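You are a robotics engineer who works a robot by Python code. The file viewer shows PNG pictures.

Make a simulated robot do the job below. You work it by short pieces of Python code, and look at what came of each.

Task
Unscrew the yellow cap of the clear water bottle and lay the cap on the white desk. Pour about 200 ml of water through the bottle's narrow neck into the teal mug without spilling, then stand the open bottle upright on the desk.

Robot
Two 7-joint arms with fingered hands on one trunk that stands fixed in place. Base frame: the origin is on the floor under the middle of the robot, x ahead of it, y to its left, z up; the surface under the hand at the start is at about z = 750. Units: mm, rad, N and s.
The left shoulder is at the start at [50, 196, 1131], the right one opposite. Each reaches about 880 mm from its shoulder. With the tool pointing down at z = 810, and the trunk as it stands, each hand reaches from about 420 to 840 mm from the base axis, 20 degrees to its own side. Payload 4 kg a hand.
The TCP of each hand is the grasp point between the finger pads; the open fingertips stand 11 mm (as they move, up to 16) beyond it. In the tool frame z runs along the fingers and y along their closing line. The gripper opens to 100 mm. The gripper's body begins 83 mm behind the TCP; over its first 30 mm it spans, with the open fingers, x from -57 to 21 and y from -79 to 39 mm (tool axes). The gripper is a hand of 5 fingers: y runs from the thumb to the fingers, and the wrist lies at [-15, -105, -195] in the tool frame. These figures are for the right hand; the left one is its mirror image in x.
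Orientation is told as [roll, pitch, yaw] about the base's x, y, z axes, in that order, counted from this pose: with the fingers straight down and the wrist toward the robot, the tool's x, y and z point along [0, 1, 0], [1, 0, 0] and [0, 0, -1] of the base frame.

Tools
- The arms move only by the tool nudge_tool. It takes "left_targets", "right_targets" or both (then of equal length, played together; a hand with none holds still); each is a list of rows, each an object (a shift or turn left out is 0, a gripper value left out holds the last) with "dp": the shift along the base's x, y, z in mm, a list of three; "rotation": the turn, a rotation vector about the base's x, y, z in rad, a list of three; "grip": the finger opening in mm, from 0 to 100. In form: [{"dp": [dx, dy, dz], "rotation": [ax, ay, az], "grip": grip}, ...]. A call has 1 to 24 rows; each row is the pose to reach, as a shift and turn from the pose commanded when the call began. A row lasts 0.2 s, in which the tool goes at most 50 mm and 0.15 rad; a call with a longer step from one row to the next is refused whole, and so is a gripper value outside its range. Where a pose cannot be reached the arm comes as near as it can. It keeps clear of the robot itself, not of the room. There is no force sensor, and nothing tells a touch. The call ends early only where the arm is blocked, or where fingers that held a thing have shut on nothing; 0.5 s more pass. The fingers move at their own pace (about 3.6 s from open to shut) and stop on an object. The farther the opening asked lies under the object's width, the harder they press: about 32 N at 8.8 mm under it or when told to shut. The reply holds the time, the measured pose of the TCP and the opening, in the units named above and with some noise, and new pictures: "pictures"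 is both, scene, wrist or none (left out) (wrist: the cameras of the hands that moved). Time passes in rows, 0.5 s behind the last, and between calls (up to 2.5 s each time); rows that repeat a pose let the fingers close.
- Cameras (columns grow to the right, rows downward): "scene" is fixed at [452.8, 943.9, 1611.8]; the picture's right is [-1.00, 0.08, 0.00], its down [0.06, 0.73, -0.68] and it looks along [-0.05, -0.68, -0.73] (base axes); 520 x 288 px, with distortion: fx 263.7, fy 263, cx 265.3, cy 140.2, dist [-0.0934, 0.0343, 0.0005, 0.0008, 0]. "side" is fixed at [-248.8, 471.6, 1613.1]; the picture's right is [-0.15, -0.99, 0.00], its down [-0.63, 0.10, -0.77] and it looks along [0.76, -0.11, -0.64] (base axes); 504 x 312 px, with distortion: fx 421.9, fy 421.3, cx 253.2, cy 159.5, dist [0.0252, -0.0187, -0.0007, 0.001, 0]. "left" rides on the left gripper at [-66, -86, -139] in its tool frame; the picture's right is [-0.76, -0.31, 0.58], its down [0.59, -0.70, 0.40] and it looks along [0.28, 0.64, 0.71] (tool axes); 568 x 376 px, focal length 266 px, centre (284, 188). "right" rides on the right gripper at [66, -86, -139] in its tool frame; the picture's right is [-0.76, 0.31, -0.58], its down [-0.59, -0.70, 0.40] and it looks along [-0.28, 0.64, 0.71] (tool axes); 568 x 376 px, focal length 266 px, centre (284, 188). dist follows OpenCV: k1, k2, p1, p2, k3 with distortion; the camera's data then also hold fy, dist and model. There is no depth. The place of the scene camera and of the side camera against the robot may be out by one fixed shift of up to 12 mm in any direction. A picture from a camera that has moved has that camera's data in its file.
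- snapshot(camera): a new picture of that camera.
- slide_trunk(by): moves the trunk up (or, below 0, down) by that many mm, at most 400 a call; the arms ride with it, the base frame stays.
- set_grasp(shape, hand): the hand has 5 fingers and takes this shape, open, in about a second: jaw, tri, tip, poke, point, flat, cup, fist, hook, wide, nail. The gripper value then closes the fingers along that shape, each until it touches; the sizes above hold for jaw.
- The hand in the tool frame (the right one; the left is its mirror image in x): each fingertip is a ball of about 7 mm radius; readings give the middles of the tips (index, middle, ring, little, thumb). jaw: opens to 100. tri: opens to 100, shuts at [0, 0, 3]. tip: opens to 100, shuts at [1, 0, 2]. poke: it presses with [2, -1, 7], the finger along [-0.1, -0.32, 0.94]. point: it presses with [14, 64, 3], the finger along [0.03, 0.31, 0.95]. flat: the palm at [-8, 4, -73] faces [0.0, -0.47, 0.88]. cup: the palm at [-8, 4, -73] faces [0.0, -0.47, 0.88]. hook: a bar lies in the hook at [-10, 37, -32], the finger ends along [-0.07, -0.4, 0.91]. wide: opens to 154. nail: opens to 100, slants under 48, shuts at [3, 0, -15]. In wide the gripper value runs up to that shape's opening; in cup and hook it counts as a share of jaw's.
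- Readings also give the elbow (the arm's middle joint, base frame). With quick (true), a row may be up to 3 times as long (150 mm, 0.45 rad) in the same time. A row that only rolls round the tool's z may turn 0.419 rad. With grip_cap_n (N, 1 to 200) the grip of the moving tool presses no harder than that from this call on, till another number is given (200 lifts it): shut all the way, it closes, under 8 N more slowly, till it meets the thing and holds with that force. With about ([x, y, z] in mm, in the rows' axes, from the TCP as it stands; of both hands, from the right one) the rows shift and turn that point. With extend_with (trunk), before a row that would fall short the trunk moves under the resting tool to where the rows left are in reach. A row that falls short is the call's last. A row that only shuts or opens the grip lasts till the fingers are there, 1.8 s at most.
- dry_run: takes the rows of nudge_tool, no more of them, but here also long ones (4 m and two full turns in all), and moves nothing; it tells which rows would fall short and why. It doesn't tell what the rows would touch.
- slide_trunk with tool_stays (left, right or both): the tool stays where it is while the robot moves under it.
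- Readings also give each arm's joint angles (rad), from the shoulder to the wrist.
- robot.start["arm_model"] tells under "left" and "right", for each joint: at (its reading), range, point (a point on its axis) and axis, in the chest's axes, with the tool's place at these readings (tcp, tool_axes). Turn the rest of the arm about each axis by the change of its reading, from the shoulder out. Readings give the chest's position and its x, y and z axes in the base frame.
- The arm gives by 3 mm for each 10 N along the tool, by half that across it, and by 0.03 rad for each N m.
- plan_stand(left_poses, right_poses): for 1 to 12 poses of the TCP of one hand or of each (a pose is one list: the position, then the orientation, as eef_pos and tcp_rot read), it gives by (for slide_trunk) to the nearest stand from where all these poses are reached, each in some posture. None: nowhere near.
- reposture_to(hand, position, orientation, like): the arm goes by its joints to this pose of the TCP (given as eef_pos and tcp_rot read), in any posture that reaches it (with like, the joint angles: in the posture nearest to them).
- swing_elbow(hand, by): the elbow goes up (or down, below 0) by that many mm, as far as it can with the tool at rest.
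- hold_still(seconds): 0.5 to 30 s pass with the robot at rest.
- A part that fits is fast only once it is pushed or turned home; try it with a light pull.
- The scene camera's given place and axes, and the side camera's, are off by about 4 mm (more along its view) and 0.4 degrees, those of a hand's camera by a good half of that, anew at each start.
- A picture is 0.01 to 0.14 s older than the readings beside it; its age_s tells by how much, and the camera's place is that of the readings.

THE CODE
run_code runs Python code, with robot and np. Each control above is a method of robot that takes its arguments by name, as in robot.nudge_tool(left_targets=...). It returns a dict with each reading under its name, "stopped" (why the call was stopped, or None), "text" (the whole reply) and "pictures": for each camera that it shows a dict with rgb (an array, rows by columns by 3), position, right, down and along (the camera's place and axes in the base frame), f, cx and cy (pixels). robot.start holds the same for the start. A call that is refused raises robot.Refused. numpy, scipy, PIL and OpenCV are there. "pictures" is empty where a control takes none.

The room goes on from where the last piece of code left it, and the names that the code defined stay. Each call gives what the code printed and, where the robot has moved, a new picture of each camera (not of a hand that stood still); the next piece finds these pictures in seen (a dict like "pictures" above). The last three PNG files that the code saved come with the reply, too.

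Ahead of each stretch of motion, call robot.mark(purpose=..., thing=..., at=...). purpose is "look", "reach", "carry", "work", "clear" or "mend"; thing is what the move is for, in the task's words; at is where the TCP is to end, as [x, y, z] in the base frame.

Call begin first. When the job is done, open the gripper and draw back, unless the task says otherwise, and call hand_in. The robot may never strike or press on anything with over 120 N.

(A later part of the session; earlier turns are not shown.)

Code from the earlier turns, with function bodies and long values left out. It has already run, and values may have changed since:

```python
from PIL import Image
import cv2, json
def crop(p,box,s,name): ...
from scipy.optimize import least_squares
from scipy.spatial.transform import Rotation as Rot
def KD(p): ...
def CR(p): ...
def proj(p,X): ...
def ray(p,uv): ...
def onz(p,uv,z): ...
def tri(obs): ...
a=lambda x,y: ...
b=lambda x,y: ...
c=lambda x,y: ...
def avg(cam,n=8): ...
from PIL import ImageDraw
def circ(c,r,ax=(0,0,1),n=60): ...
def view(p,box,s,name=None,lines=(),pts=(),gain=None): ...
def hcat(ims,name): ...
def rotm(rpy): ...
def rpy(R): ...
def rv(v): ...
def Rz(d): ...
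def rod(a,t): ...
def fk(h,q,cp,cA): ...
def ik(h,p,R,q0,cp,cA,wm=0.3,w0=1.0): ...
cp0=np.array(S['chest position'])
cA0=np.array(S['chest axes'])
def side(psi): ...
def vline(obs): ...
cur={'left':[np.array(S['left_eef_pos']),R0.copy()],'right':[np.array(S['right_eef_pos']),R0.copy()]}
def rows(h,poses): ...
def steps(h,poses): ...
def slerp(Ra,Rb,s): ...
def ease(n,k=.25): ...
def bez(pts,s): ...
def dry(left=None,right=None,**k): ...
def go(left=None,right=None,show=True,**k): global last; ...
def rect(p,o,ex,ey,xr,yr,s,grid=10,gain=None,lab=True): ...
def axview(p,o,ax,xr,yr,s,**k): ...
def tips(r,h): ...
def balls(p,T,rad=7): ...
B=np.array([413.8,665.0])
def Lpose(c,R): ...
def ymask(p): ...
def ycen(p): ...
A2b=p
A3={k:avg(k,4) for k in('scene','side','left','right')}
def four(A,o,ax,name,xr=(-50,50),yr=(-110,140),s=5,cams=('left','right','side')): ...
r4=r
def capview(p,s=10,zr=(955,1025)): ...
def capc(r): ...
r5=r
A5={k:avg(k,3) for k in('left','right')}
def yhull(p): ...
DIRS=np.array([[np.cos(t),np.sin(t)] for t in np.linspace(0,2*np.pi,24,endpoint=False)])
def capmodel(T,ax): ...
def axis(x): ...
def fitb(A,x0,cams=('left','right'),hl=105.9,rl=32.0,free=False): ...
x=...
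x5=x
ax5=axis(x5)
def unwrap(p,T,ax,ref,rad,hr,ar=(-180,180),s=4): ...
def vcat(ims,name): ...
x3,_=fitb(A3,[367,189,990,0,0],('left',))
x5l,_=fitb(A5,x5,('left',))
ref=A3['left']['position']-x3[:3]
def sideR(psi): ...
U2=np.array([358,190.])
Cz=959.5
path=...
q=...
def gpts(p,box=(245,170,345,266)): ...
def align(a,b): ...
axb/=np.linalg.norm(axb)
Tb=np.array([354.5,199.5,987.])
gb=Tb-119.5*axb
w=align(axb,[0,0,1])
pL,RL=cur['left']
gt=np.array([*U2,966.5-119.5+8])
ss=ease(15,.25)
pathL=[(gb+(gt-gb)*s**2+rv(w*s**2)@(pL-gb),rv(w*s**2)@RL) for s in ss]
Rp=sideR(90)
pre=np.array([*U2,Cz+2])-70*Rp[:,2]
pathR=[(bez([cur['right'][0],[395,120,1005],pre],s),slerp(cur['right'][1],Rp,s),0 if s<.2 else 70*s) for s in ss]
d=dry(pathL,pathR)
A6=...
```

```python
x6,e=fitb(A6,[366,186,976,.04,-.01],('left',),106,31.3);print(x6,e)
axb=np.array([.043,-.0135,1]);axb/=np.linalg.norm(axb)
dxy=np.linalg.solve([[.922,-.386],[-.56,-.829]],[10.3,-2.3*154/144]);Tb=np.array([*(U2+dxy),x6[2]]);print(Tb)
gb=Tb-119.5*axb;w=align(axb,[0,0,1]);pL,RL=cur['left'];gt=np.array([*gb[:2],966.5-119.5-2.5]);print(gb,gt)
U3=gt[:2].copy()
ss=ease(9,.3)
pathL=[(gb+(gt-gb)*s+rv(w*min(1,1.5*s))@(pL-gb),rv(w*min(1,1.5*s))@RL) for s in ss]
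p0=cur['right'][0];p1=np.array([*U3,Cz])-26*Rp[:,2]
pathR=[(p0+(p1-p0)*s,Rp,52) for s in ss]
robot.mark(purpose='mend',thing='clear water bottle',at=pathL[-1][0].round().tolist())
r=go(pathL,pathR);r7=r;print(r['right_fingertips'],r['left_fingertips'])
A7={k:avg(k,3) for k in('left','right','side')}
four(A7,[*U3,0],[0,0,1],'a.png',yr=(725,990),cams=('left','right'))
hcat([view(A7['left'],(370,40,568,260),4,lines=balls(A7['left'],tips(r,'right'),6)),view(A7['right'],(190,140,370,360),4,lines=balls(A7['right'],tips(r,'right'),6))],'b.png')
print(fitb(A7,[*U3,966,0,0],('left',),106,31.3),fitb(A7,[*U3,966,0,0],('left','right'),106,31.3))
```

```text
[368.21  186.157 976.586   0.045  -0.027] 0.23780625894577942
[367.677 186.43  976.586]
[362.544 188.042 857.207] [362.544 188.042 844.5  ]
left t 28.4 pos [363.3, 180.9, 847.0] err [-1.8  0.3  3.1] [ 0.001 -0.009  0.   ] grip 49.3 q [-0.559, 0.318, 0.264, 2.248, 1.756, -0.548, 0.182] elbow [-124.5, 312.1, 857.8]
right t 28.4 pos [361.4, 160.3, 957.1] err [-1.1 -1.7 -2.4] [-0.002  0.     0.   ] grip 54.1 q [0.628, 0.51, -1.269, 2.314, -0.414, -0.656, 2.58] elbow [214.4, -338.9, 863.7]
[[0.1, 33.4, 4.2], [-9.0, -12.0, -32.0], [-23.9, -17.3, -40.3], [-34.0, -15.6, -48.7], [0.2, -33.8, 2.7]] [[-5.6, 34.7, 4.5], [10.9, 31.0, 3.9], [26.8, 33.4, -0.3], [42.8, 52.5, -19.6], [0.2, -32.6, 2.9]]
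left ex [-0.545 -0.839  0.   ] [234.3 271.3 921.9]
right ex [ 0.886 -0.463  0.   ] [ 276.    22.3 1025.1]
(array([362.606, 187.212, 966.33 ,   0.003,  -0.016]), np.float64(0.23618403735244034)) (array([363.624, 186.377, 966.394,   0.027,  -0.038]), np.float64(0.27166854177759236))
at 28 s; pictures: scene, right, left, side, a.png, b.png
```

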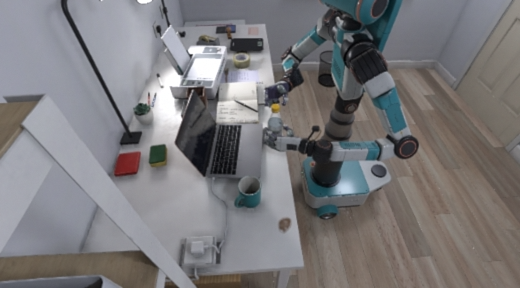

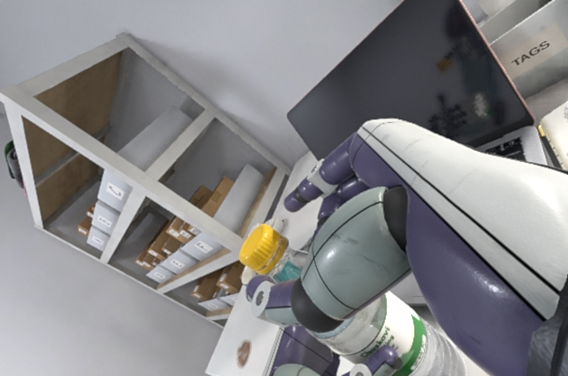

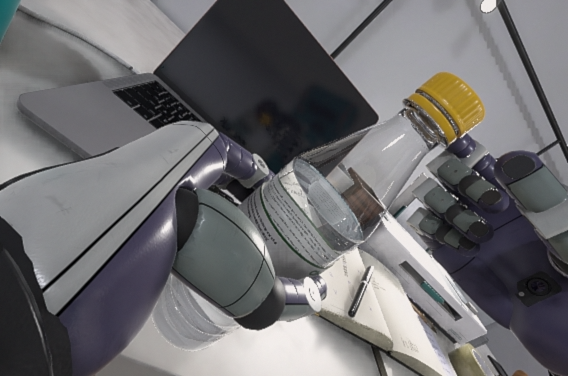

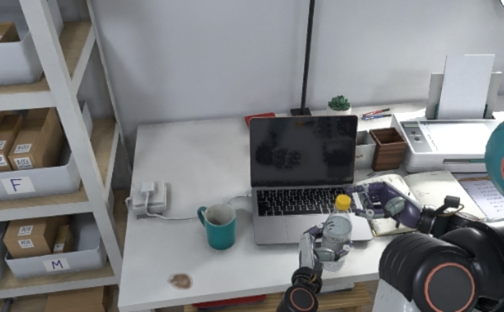

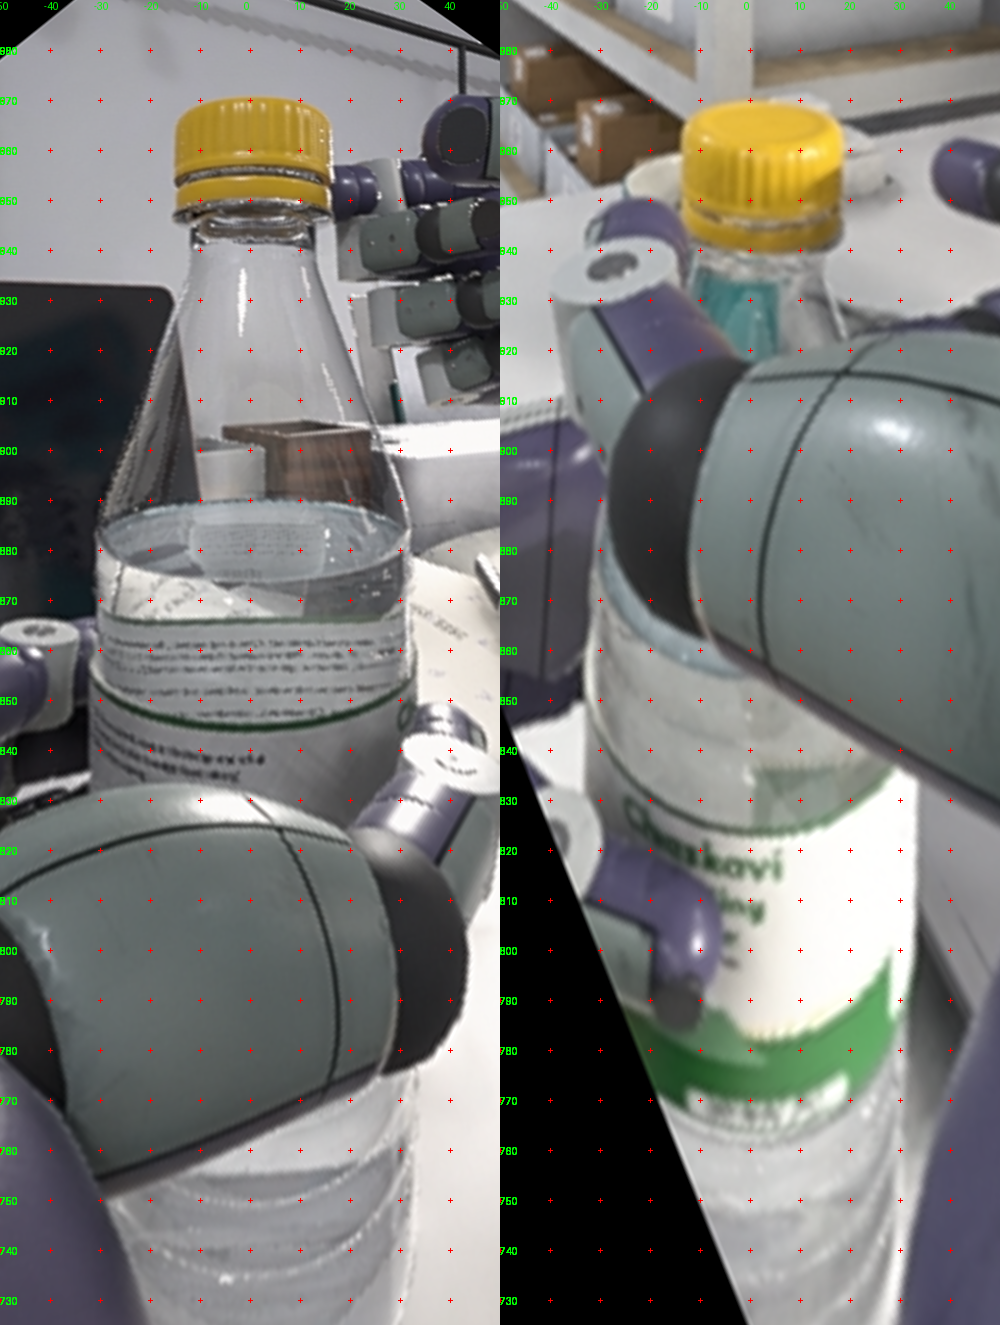

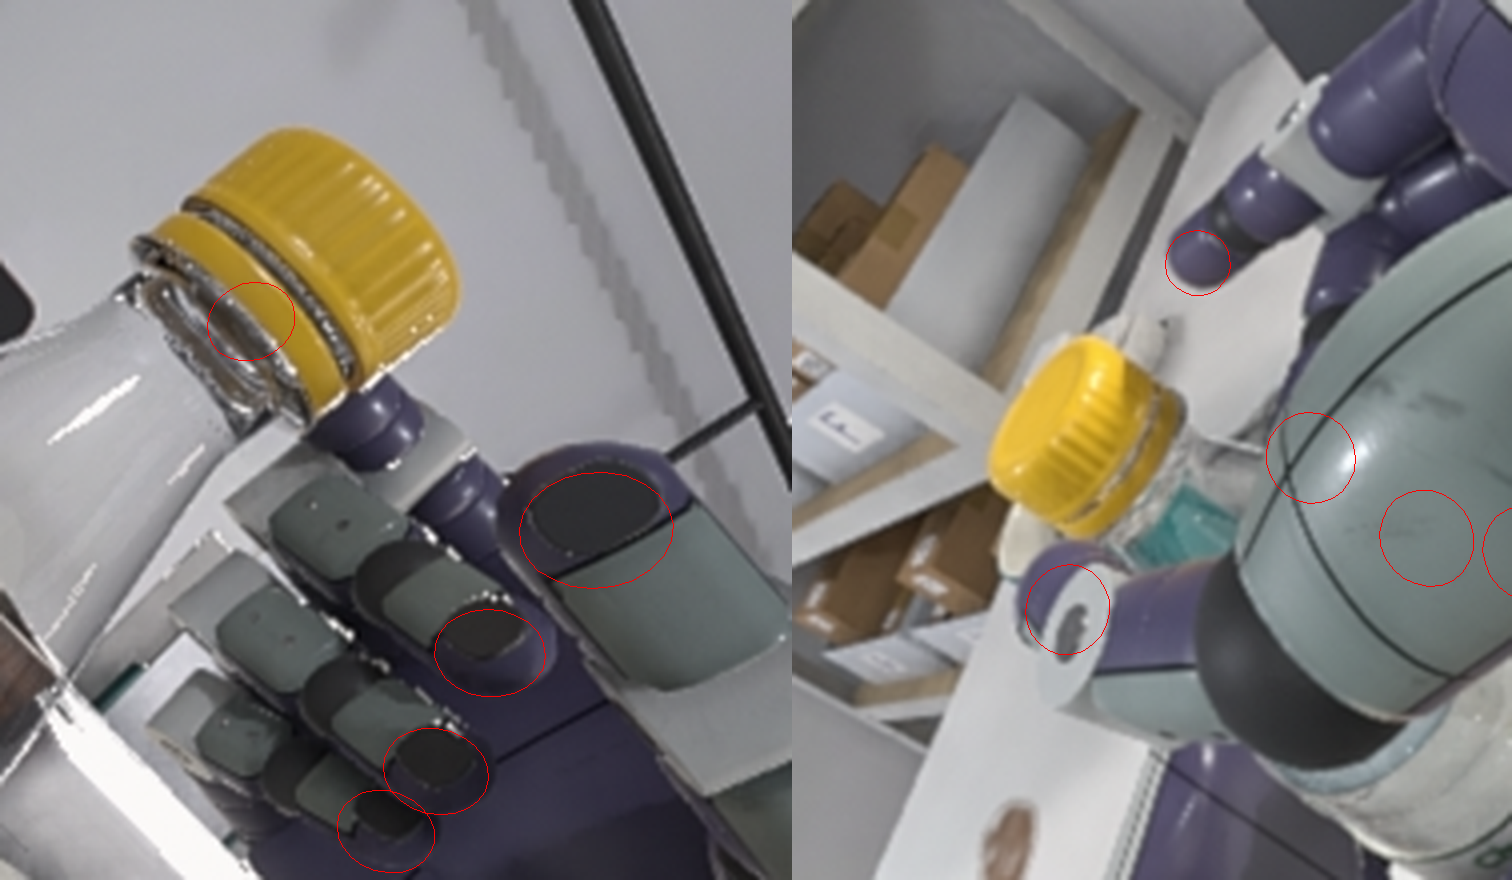

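```python
C=np.array([363.8,186.3,959.3]);comp=np.array([1.0,.9,1.6])
p0=cur['right'][0];p1=C-.5*Rp[:,2]+comp
pathR=[(p0+(p1-p0)*s,Rp,52-8*s) for s in ease(4,.3)]+[(p1,Rp,0)]
robot.mark(purpose='reach',thing='yellow cap',at=p1.round().tolist())
r=go(right=pathR);r8=r
def st(r): print('Rtips',np.array(r['right_fingertips'])[[0,1,4]].tolist(),'L',r['left_eef_pos'],r['left_tcp_rot'],r['left_grip_width'],r['left_fingertips'])
st(r)
def look(name='a.png'):
    A={k:avg(k,3) for k in('left','right')}
    hcat([capview(A['left'],10,(925,995)),view(A['right'],(200,170,340,310),5)],name);return A
A8=look()
```

```text
right t 30.8 pos [363.8, 187.0, 959.4] err [-1.   0.3 -1.5] [-0.004 -0.     0.001] grip 24.6 q [0.641, 0.428, -1.279, 2.267, -0.403, -0.688, 2.546] elbow [222.2, -311.4, 857.2]
Rtips [[0.3, 18.1, 3.9], [-7.7, -15.2, -42.6], [0.0, -20.7, 1.8]] L [363.4, 180.5, 846.9] [-1.494, 0.005, 0.385] 49.3 [[-5.6, 34.7, 4.5], [10.9, 31.0, 3.9], [26.8, 33.4, -0.3], [42.8, 52.5, -19.6], [0.2, -32.6, 2.9]]
at 31 s; pictures: scene, right, side, a.png
```

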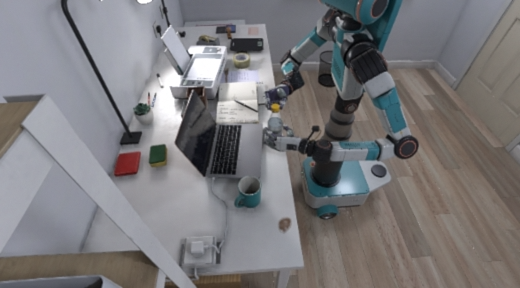

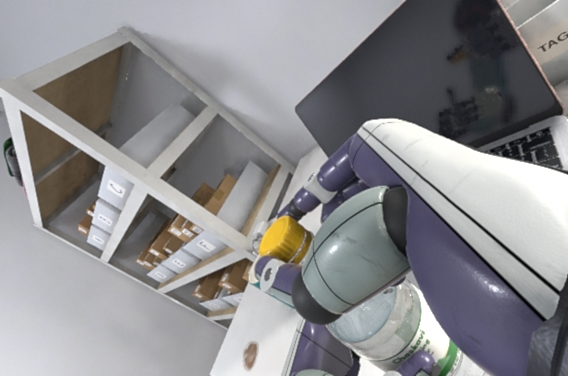

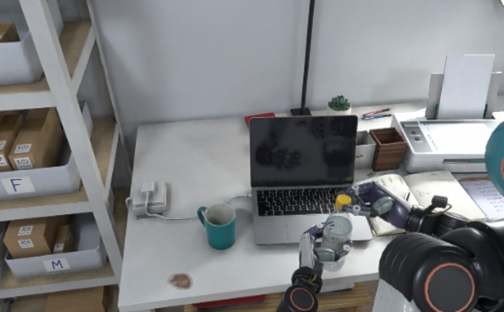

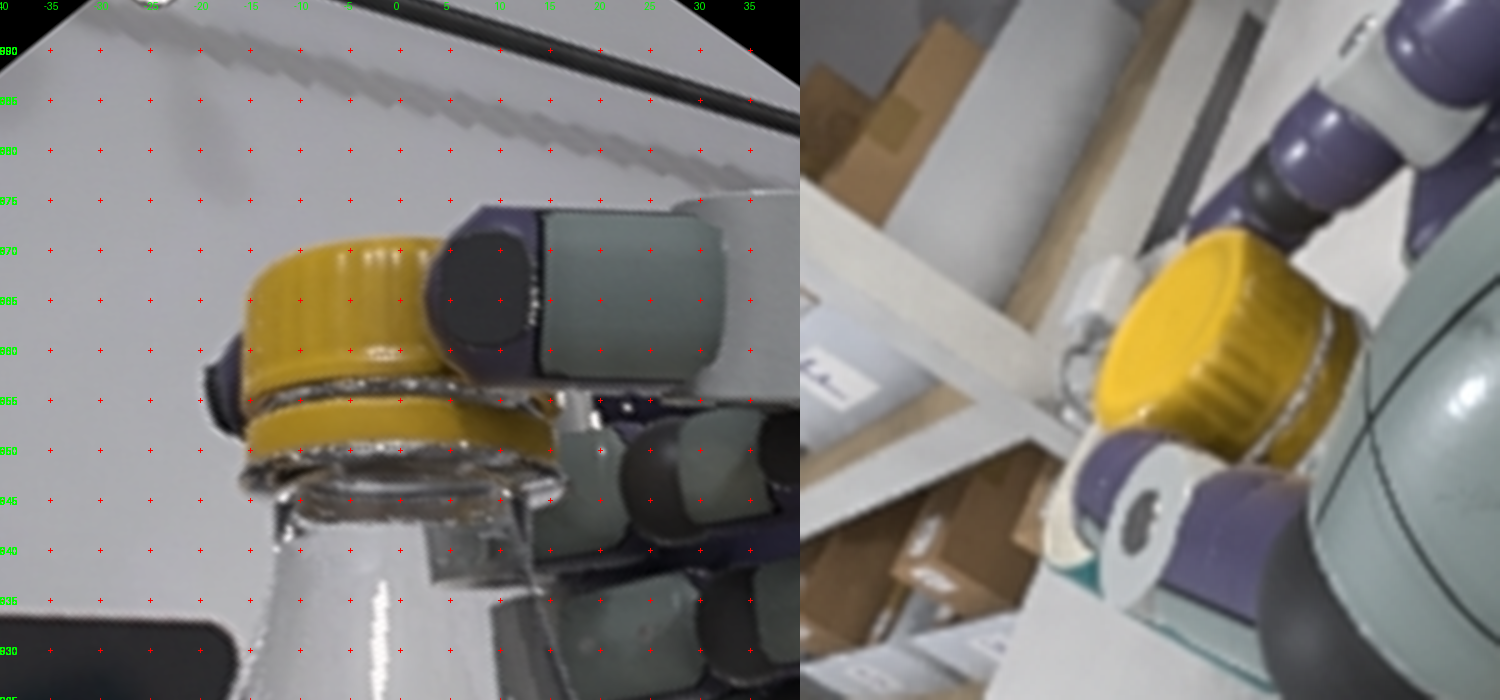

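```python
Cc=cur['right'][0].copy()
def turn(a0,a1,n,z0=0,z1=0,k=.25): return [(Cc+[0,0,z0+(z1-z0)*s],sideR(a0+(a1-a0)*s)) for s in ease(n,k)]
robot.mark(purpose='work',thing='yellow cap',at=Cc.round().tolist())
r=go(right=turn(90,118,6,0,.2));r9=r;st(r)
A9=look()
ref=A7['left']['position']-C;T7=np.array([362.9,187,966.3]);ez=np.array([0,0,1.])
vcat([unwrap(A['left'],T7,ez,ref,32,(100,130),(-90,90),7) for A in(A8,A9)]+[unwrap(A['left'],T7,ez,ref,15.3,(-2,22),(-80,80),16) for A in(A8,A9)],'b.png')
```

```text
right t 32.5 pos [364.8, 187.1, 960.6] err [ 0.   0.4 -0.5] [-0.005  0.004 -0.018] grip 20.2 q [1.042, 0.545, -1.468, 2.054, -0.03, -0.087, 2.594] elbow [301.0, -346.9, 950.6]
Rtips [[0.1, 16.8, 2.5], [-8.0, -16.0, -48.9], [0.6, -22.5, 2.4]] L [364.2, 179.0, 846.6] [-1.495, 0.007, 0.397] 49.0 [[-6.2, 32.6, 4.6], [10.0, 30.6, 3.7], [26.8, 33.4, -0.3], [42.8, 52.5, -19.6], [-0.4, -35.0, 3.2]]
at 32 s; pictures: scene, right, side, a.png, b.png
```

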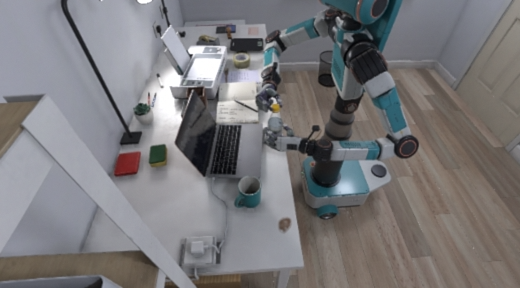

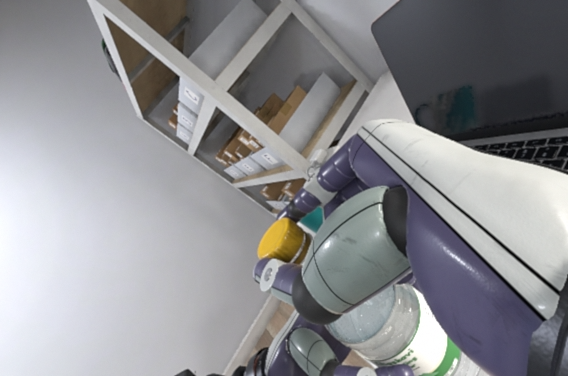

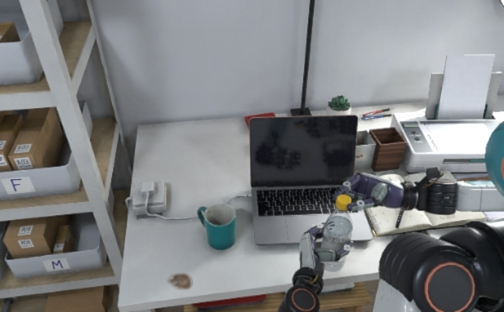

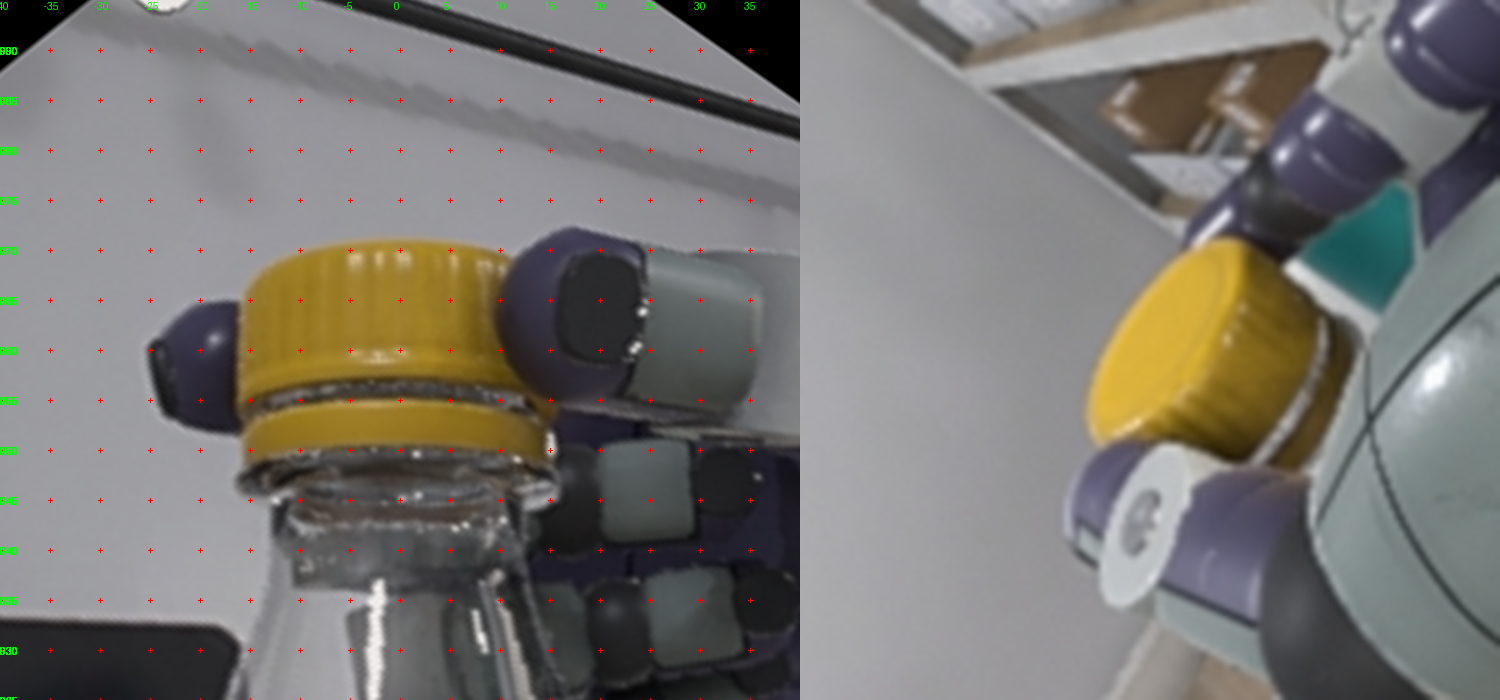

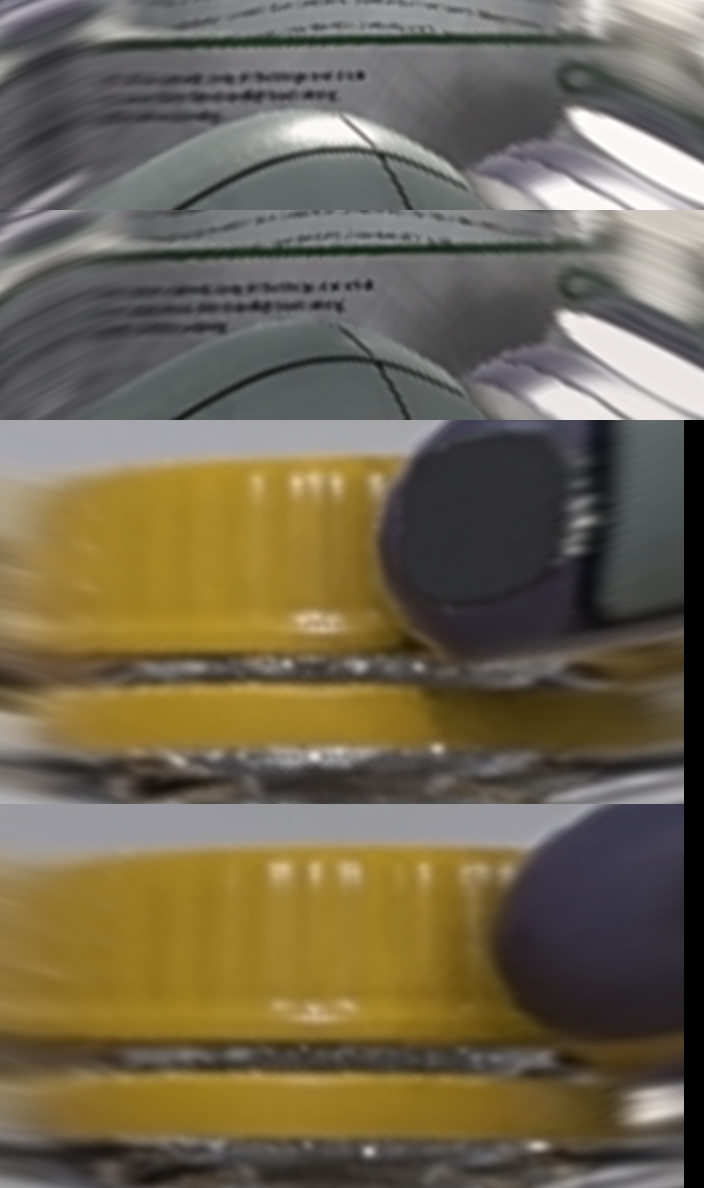

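```python
for r_ in(r4,r8,r9):print(r_['right_fingertips'])
A9={k:avg(k,10) for k in('left','right')}
import matplotlib;matplotlib.use('Agg');import matplotlib.pyplot as plt
fig,axs=plt.subplots(3,1,figsize=(14,12))
ims=[]
for n,A,dx in(('7',A7,0),('8',A8,0),('9',A9,0)):
    p=A['left']
    im=np.array(axview(p,[*T7[:2],0],ez,(-25,25),(935,975),20,grid=0));ims.append(Image.fromarray(im))
    u=np.array(unwrap(p,T7,ez,ref,15.3,(-3,24),(-80,30),20)).astype(float)
    th=np.linspace(-80,30,u.shape[1]);hs=np.linspace(-3,24,u.shape[0])
    pr=u[(hs>3.5)&(hs<8.5)].mean((0,2));axs[0].plot(th,pr,label=n)
    ye=(u[...,0]-u[...,2])[:,(th>-35)&(th<5)].mean(1);axs[1].plot(hs,ye/ye[(hs>4)&(hs<8)].mean(),label=n)
for n,A in(('8',A8),('9',A9)):
    p=A['right'];u=np.array(unwrap(p,np.array([364,186.3,965.6]),ez,np.array([0,-1.,0]),15.3,(-3,24),(-70,70),20)).astype(float)
    th=np.linspace(-70,70,u.shape[1]);hs=np.linspace(-3,24,u.shape[0]);axs[2].plot(th,u[(hs>3.5)&(hs<8.5)].mean((0,2)),label=n)
for a_ in axs:a_.legend();a_.grid()
plt.tight_layout();plt.savefig('a.png',dpi=90);plt.close()
hcat(ims[1:],'b.png')
hcat([view(A['right'],(250,210,320,275),12,gain=(40,230)) for A in(A8,A9)],'c.png')
```

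```text
[[19.0, 15.0, 3.3], [-10.7, 11.8, 1.6], [-22.5, -20.5, -55.2], [-30.6, -15.9, -61.4], [3.5, -19.6, 3.4]]
[[0.3, 18.1, 3.9], [-7.7, -15.2, -42.6], [-22.0, -19.0, -48.5], [-31.4, -17.2, -59.1], [0.0, -20.7, 1.8]]
[[0.1, 16.8, 2.5], [-8.0, -16.0, -48.9], [-23.6, -19.3, -54.2], [-31.7, -16.7, -62.9], [0.6, -22.5, 2.4]]
Traceback (most recent call last):
  File "code23", line 4, in <module>
    import matplotlib;matplotlib.use('Agg');import matplotlib.pyplot as plt
    ^^^^^^^^^^^^^^^^^
ModuleNotFoundError: No module named 'matplotlib'
at 32 s; pictures: none, as the robot has not moved
```

```python
def plot(series,W=1300,H=380,xt=10):
    im=Image.new('RGB',(W,H),'white');d=ImageDraw.Draw(im)
    x0=min(s[0].min() for s in series);x1=max(s[0].max() for s in series);y0=min(s[1].min() for s in series);y1=max(s[1].max() for s in series)
    X=lambda x:(x-x0)/(x1-x0)*(W-20)+10;Y=lambda y:H-20-(y-y0)/(y1-y0)*(H-30)
    for t in np.arange(np.ceil(x0/xt)*xt,x1,xt):d.line([X(t),0,X(t),H-15],fill=(220,220,220));d.text((X(t),H-12),'%g'%t,fill='black')
    for s,c_ in zip(series,['blue','green','red','black','orange','purple','cyan']):d.line(list(zip(X(s[0]),Y(s[1]))),fill=c_)
    return im
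s1=[];s2=[];s3=[];ims=[]
for A in(A7,A8,A9):
    p=A['left'];ims.append(axview(p,[*T7[:2],0],ez,(-22,22),(935,975),18,grid=0))
    u=np.array(unwrap(p,T7,ez,ref,15.3,(-3,24),(-70,5),20)).astype(float)
    th=np.linspace(-70,5,u.shape[1]);hs=np.linspace(-3,24,u.shape[0])
    pr=u[(hs>3.5)&(hs<8.5)].mean((0,2));s1.append((th,pr/pr.mean()))
    ye=(u[...,0]-u[...,2])[:,(th>-35)&(th<5)].mean(1);s2.append((hs,ye/ye[(hs>4)&(hs<8)].mean()))
for A in(A8,A9):
    p=A['right'];u=np.array(unwrap(p,np.array([364,186.3,965.6]),ez,np.array([0,-1.,0]),15.3,(-3,24),(-50,25),20)).astype(float)
    th=np.linspace(-50,25,u.shape[1]);hs=np.linspace(-3,24,u.shape[0]);pr=u[(hs>3.5)&(hs<8.5)].mean((0,2));s3.append((th,pr/pr.mean()))
vcat([plot(s1,xt=5),plot(s2,xt=1),plot(s3,xt=5)],'a.png')
hcat(ims[1:],'b.png')
hcat([view(A['right'],(250,210,320,275),12,gain=(40,230)) for A in(A8,A9)],'c.png')
```

```text
at 32 s; pictures: a.png, b.png, c.png
```

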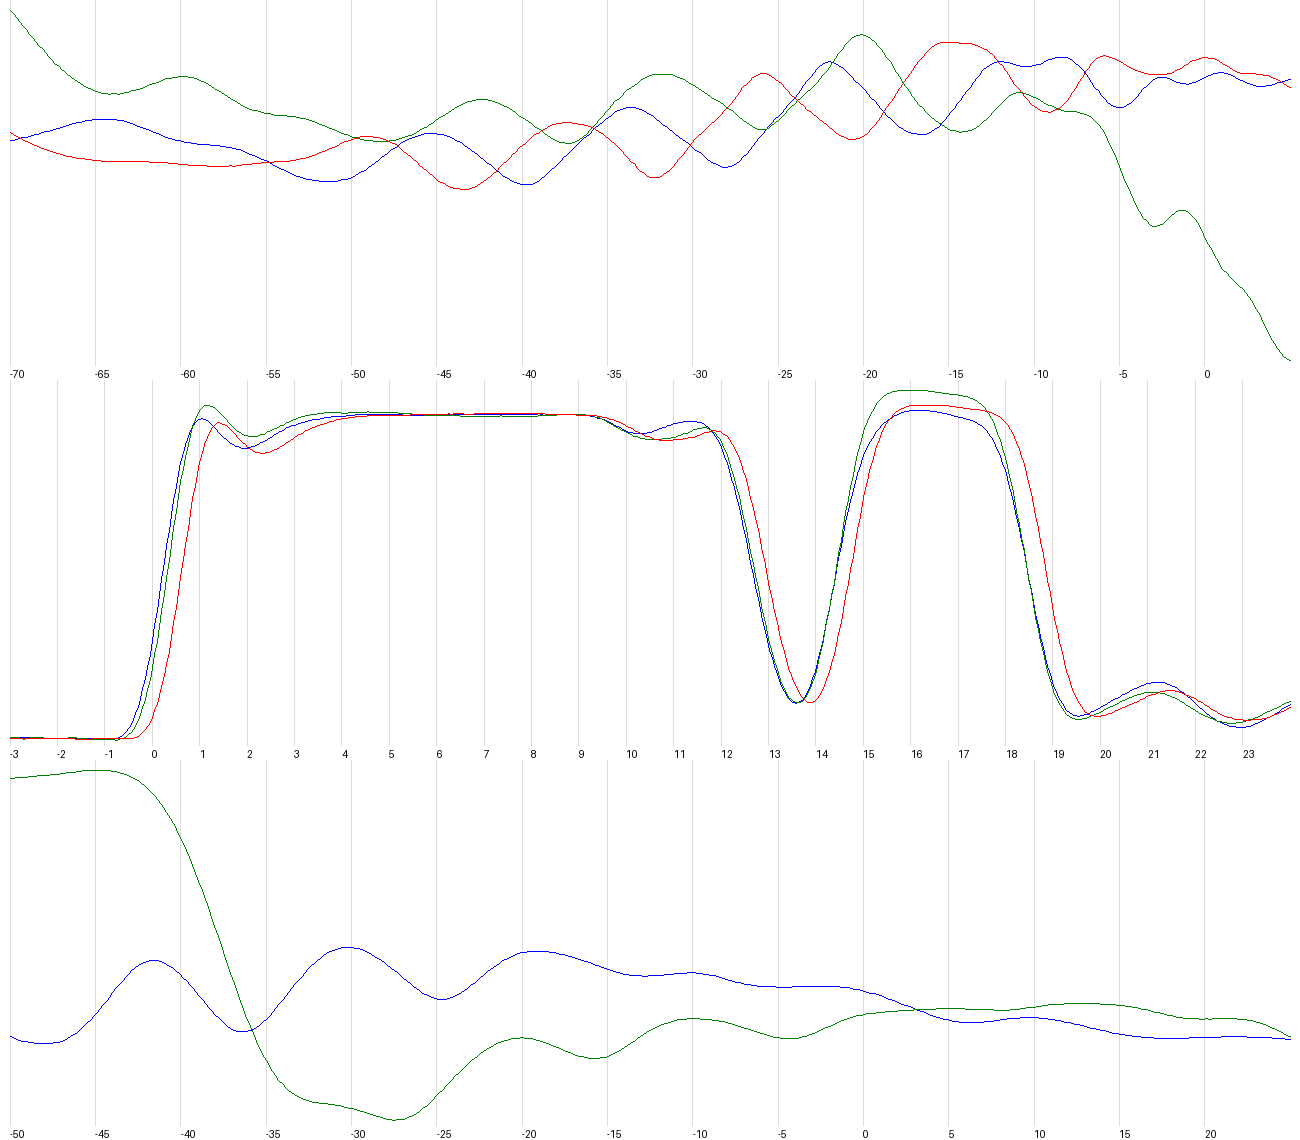

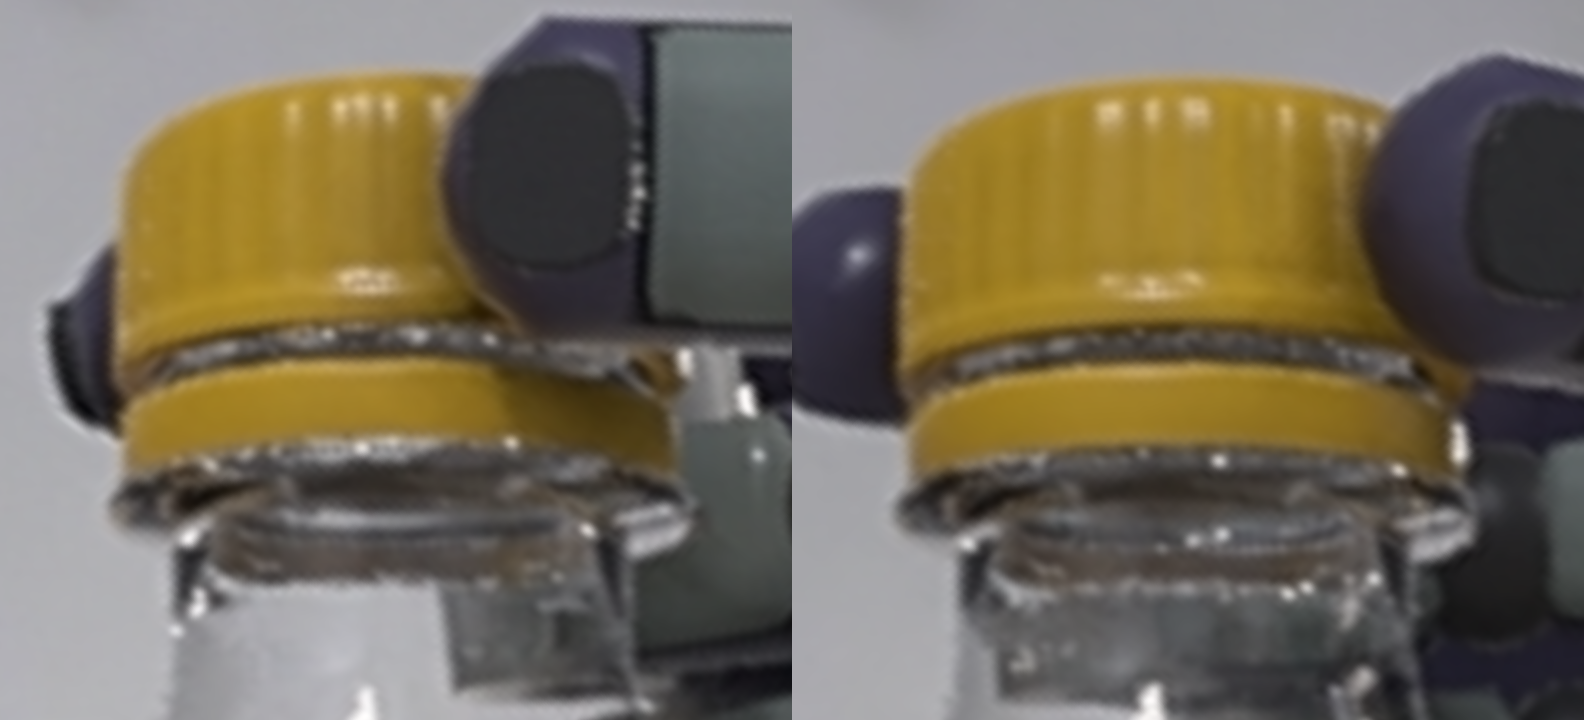

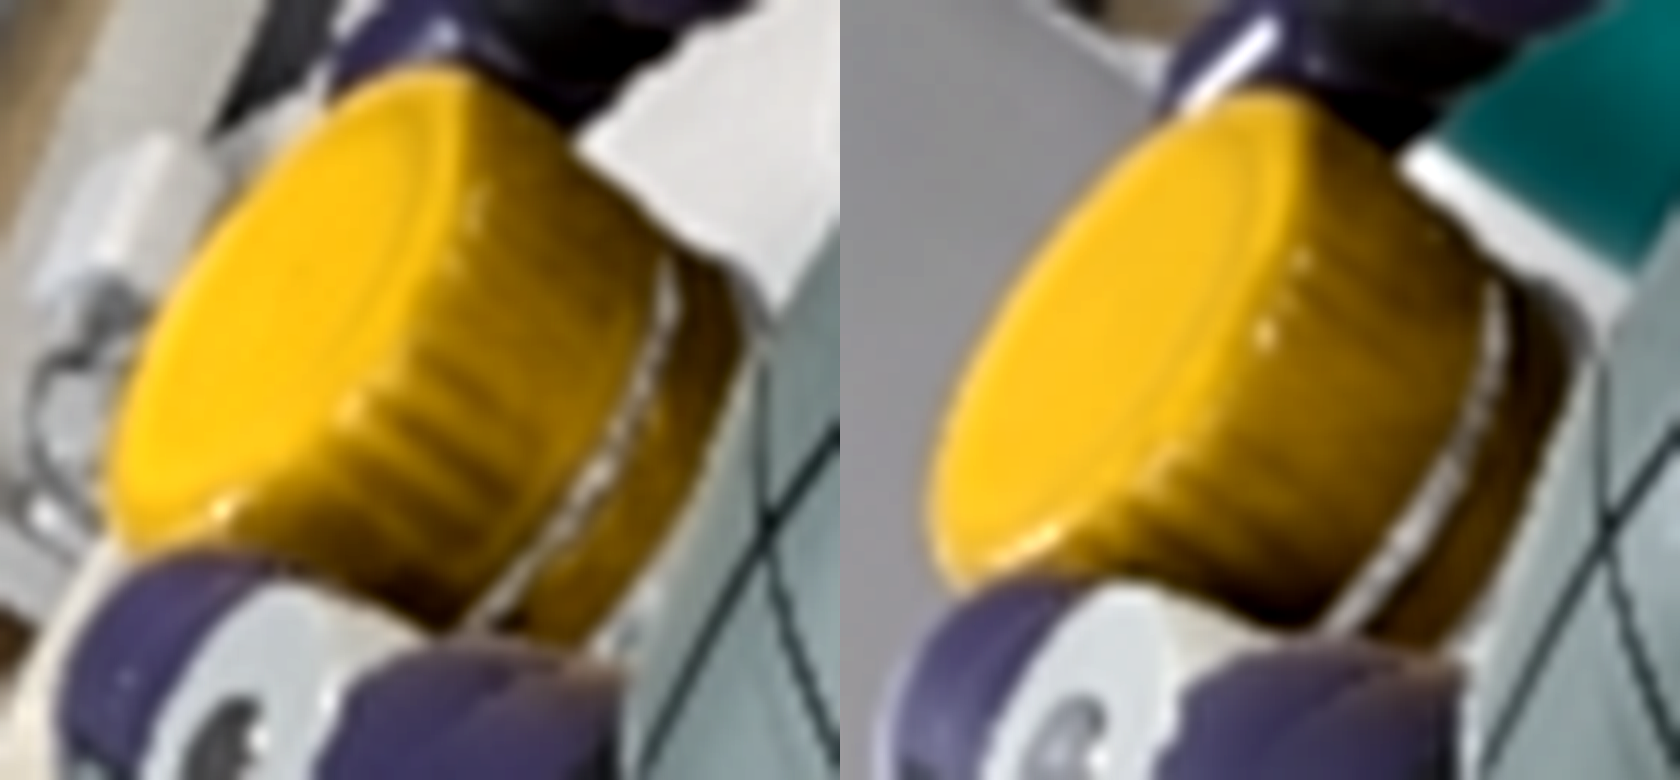

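```python
def turn(a0,a1,n,f0=0,f1=0,z0=0,z1=0,k=.25): return [(Cc+[0,0,z0+(z1-z0)*s]+(f0+(f1-f0)*s)*sideR(a0+(a1-a0)*s)[:,2],sideR(a0+(a1-a0)*s)) for s in ease(n,k)]
r=go(right=turn(118,150,6,0,1.2,.2,.2));r10=r;st(r);print(r['right_fingertips'])
A10=look()
def profs(As):
    s1=[];s2=[]
    for A in As:
        u=np.array(unwrap(A['left'],T7,ez,ref,15.3,(-6,24),(-55,25),20)).astype(float)
        th=np.linspace(-55,25,u.shape[1]);hs=np.linspace(-6,24,u.shape[0])
        pr=u[(hs>3.5)&(hs<8.5)].mean((0,2));s1.append((th,pr/pr.mean()))
        ye=(u[...,0]-u[...,2])[:,(th>-20)&(th<10)].mean(1);s2.append((hs,ye/ye[(hs>4)&(hs<8)].mean()))
    vcat([plot(s1,xt=5,H=250),plot(s2,xt=1,H=250)]+[unwrap(A['left'],T7,ez,ref,32,(100,125),(-90,90),7) for A in As],'b.png')
profs([A8,A9,A10])
```

```text
right t 34.0 pos [362.7, 186.7, 961.1] err [-1.1 -0.6  0. ] [0.    0.    0.002] grip 20.3 q [1.391, 0.353, -1.738, 1.588, 0.023, 0.719, 2.752] elbow [369.4, -284.9, 1030.5]
Rtips [[0.0, 16.7, 2.6], [-8.0, -16.0, -48.9], [0.6, -22.5, 2.4]] L [364.1, 178.8, 846.6] [-1.493, 0.006, 0.388] 49.2 [[-6.2, 32.6, 4.6], [10.0, 30.6, 3.7], [26.8, 33.4, -0.3], [42.8, 52.5, -19.6], [-0.2, -32.3, 2.7]]
[[0.0, 16.7, 2.6], [-8.0, -16.0, -48.9], [-23.6, -19.3, -54.2], [-31.7, -16.7, -62.9], [0.6, -22.5, 2.4]]
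at 34 s; pictures: scene, right, side, a.png, b.png
```

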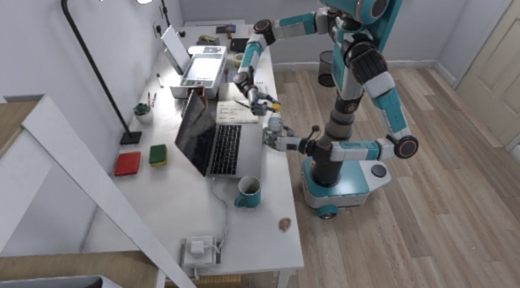

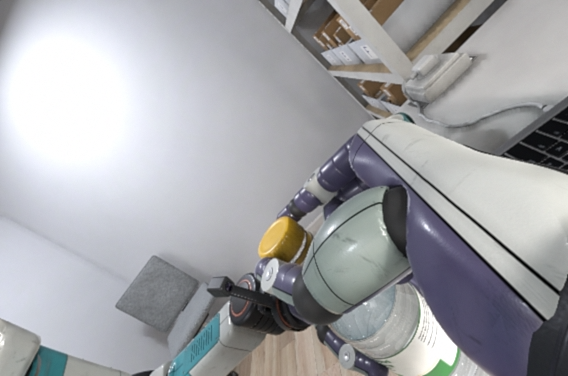

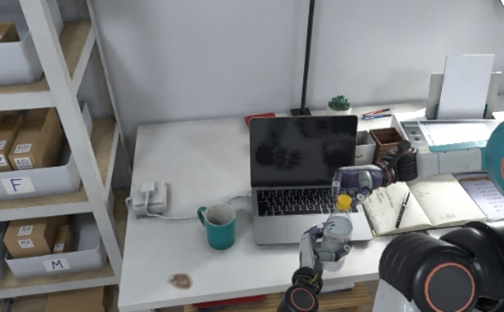

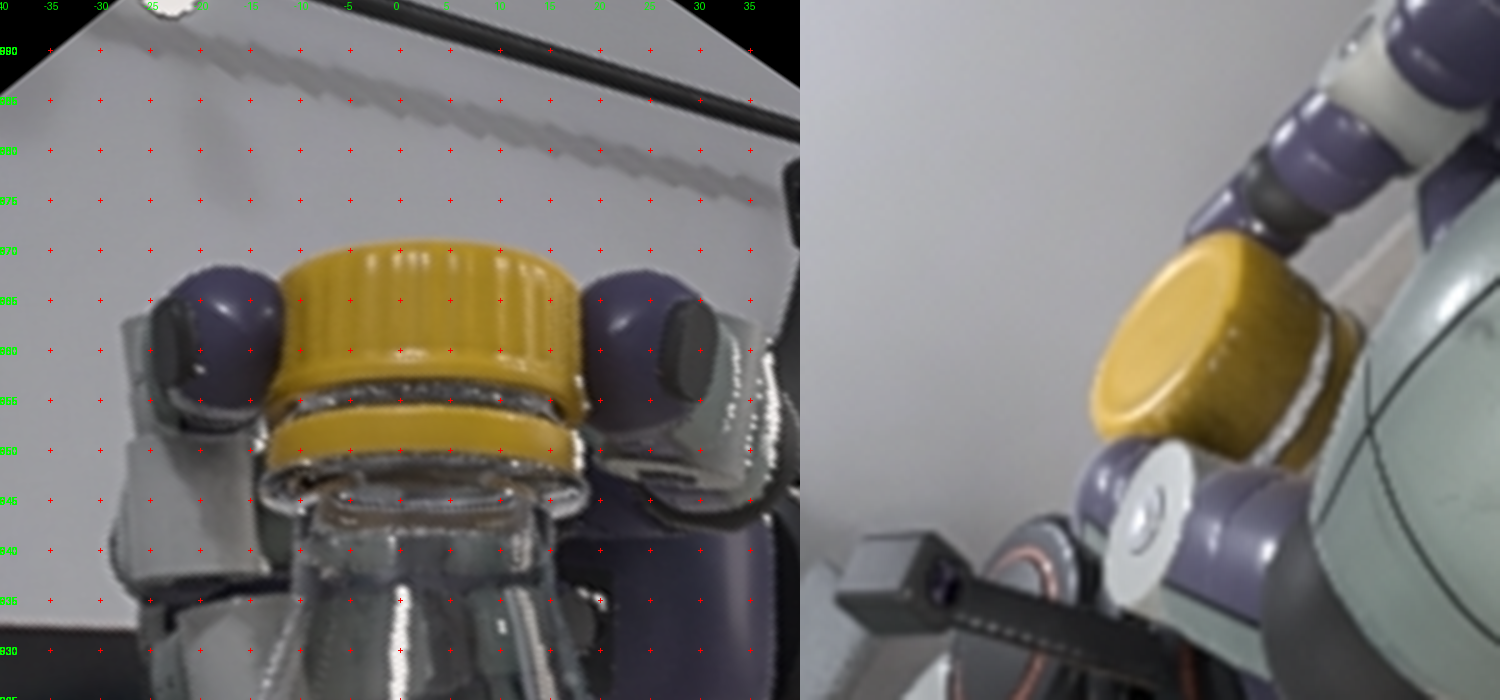

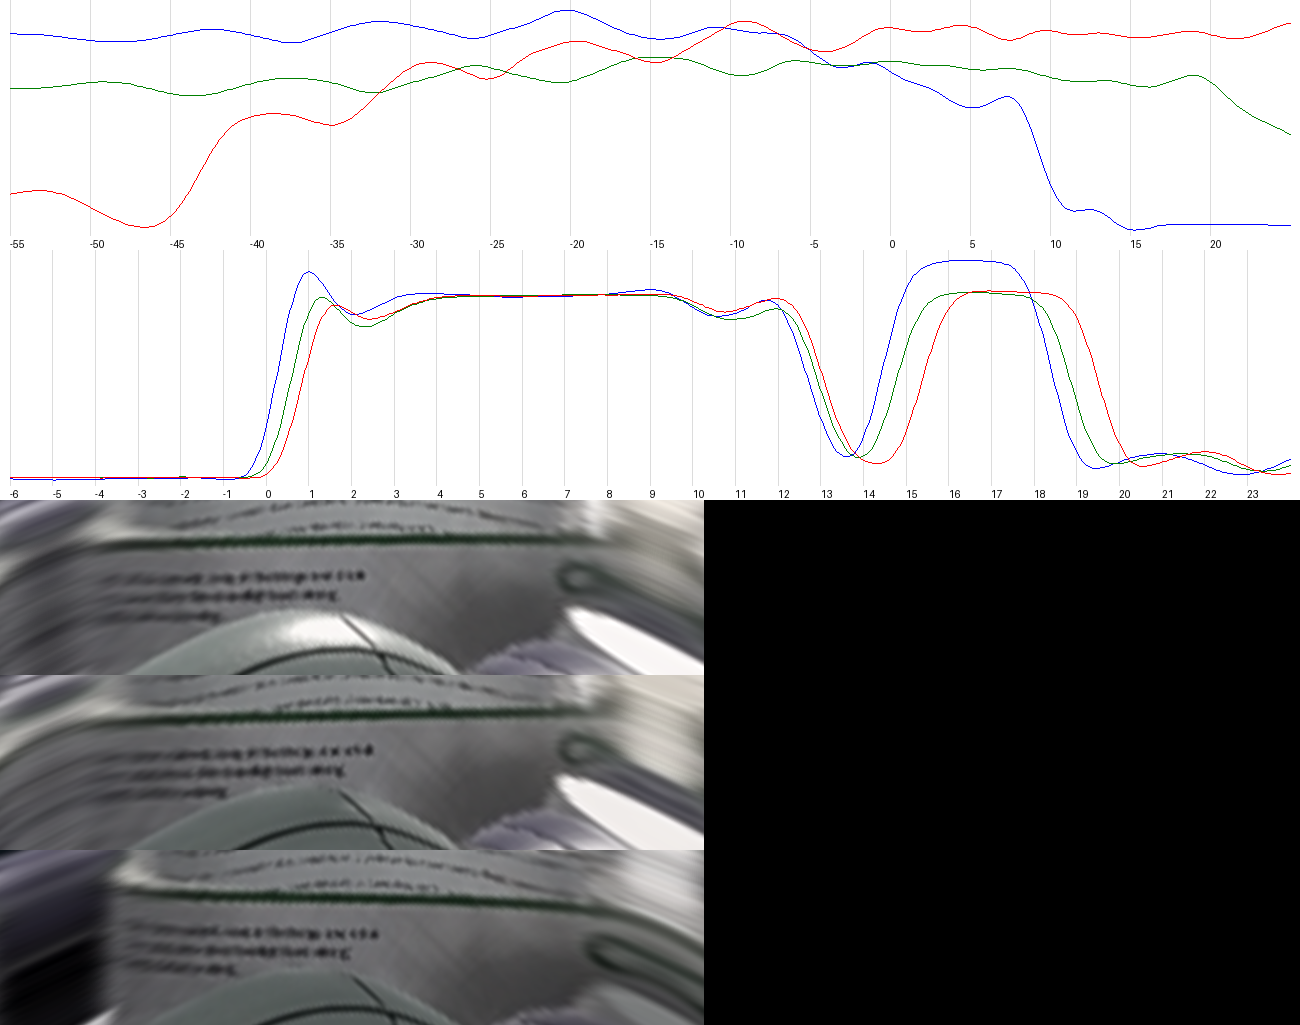

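```python
co=np.array([0,-2.8,1.5]);cs=cur['right'][0]+cur['right'][1]@co;ce=np.array([364.4,186.6,961.0]);print(cs)
path=[]
for s in ease(7,.25):
    R=sideR(150+42*s);path.append((cs+(ce-cs)*s-R@co,R))
d=dry(right=path)
if 'every row is in reach' in d['text']:
    r=go(right=path);r11=r;st(r)
    A11=look();profs([A8,A10,A11])
```

```text
[361.062 185.625 961.1  ]
every row is in reach
right fingertips at the last pose, as now bent (base frame): [[358.0, 206.0, 960.0], [416.0, 184.0, 952.0], [421.0, 182.0, 937.0], [430.0, 186.0, 928.0], [367.0, 168.0, 960.0]]
right t 35.7 pos [365.0, 189.5, 961.4] err [-0.3 -0.2  0.4] [ 0.002 -0.003 -0.002] grip 20.3 q [1.408, -0.218, -1.778, 0.654, -0.11, 1.787, 2.84] elbow [364.4, -91.1, 1040.1]
Rtips [[1.1, 16.6, 3.2], [-8.0, -16.0, -48.9], [0.6, -22.5, 2.4]] L [364.4, 179.3, 846.6] [-1.494, 0.008, 0.387] 49.1 [[-5.9, 34.3, 4.1], [10.0, 30.6, 3.7], [26.8, 33.4, -0.3], [42.8, 52.5, -19.6], [-0.2, -32.3, 2.7]]
at 36 s; pictures: scene, right, side, a.png, b.png
```

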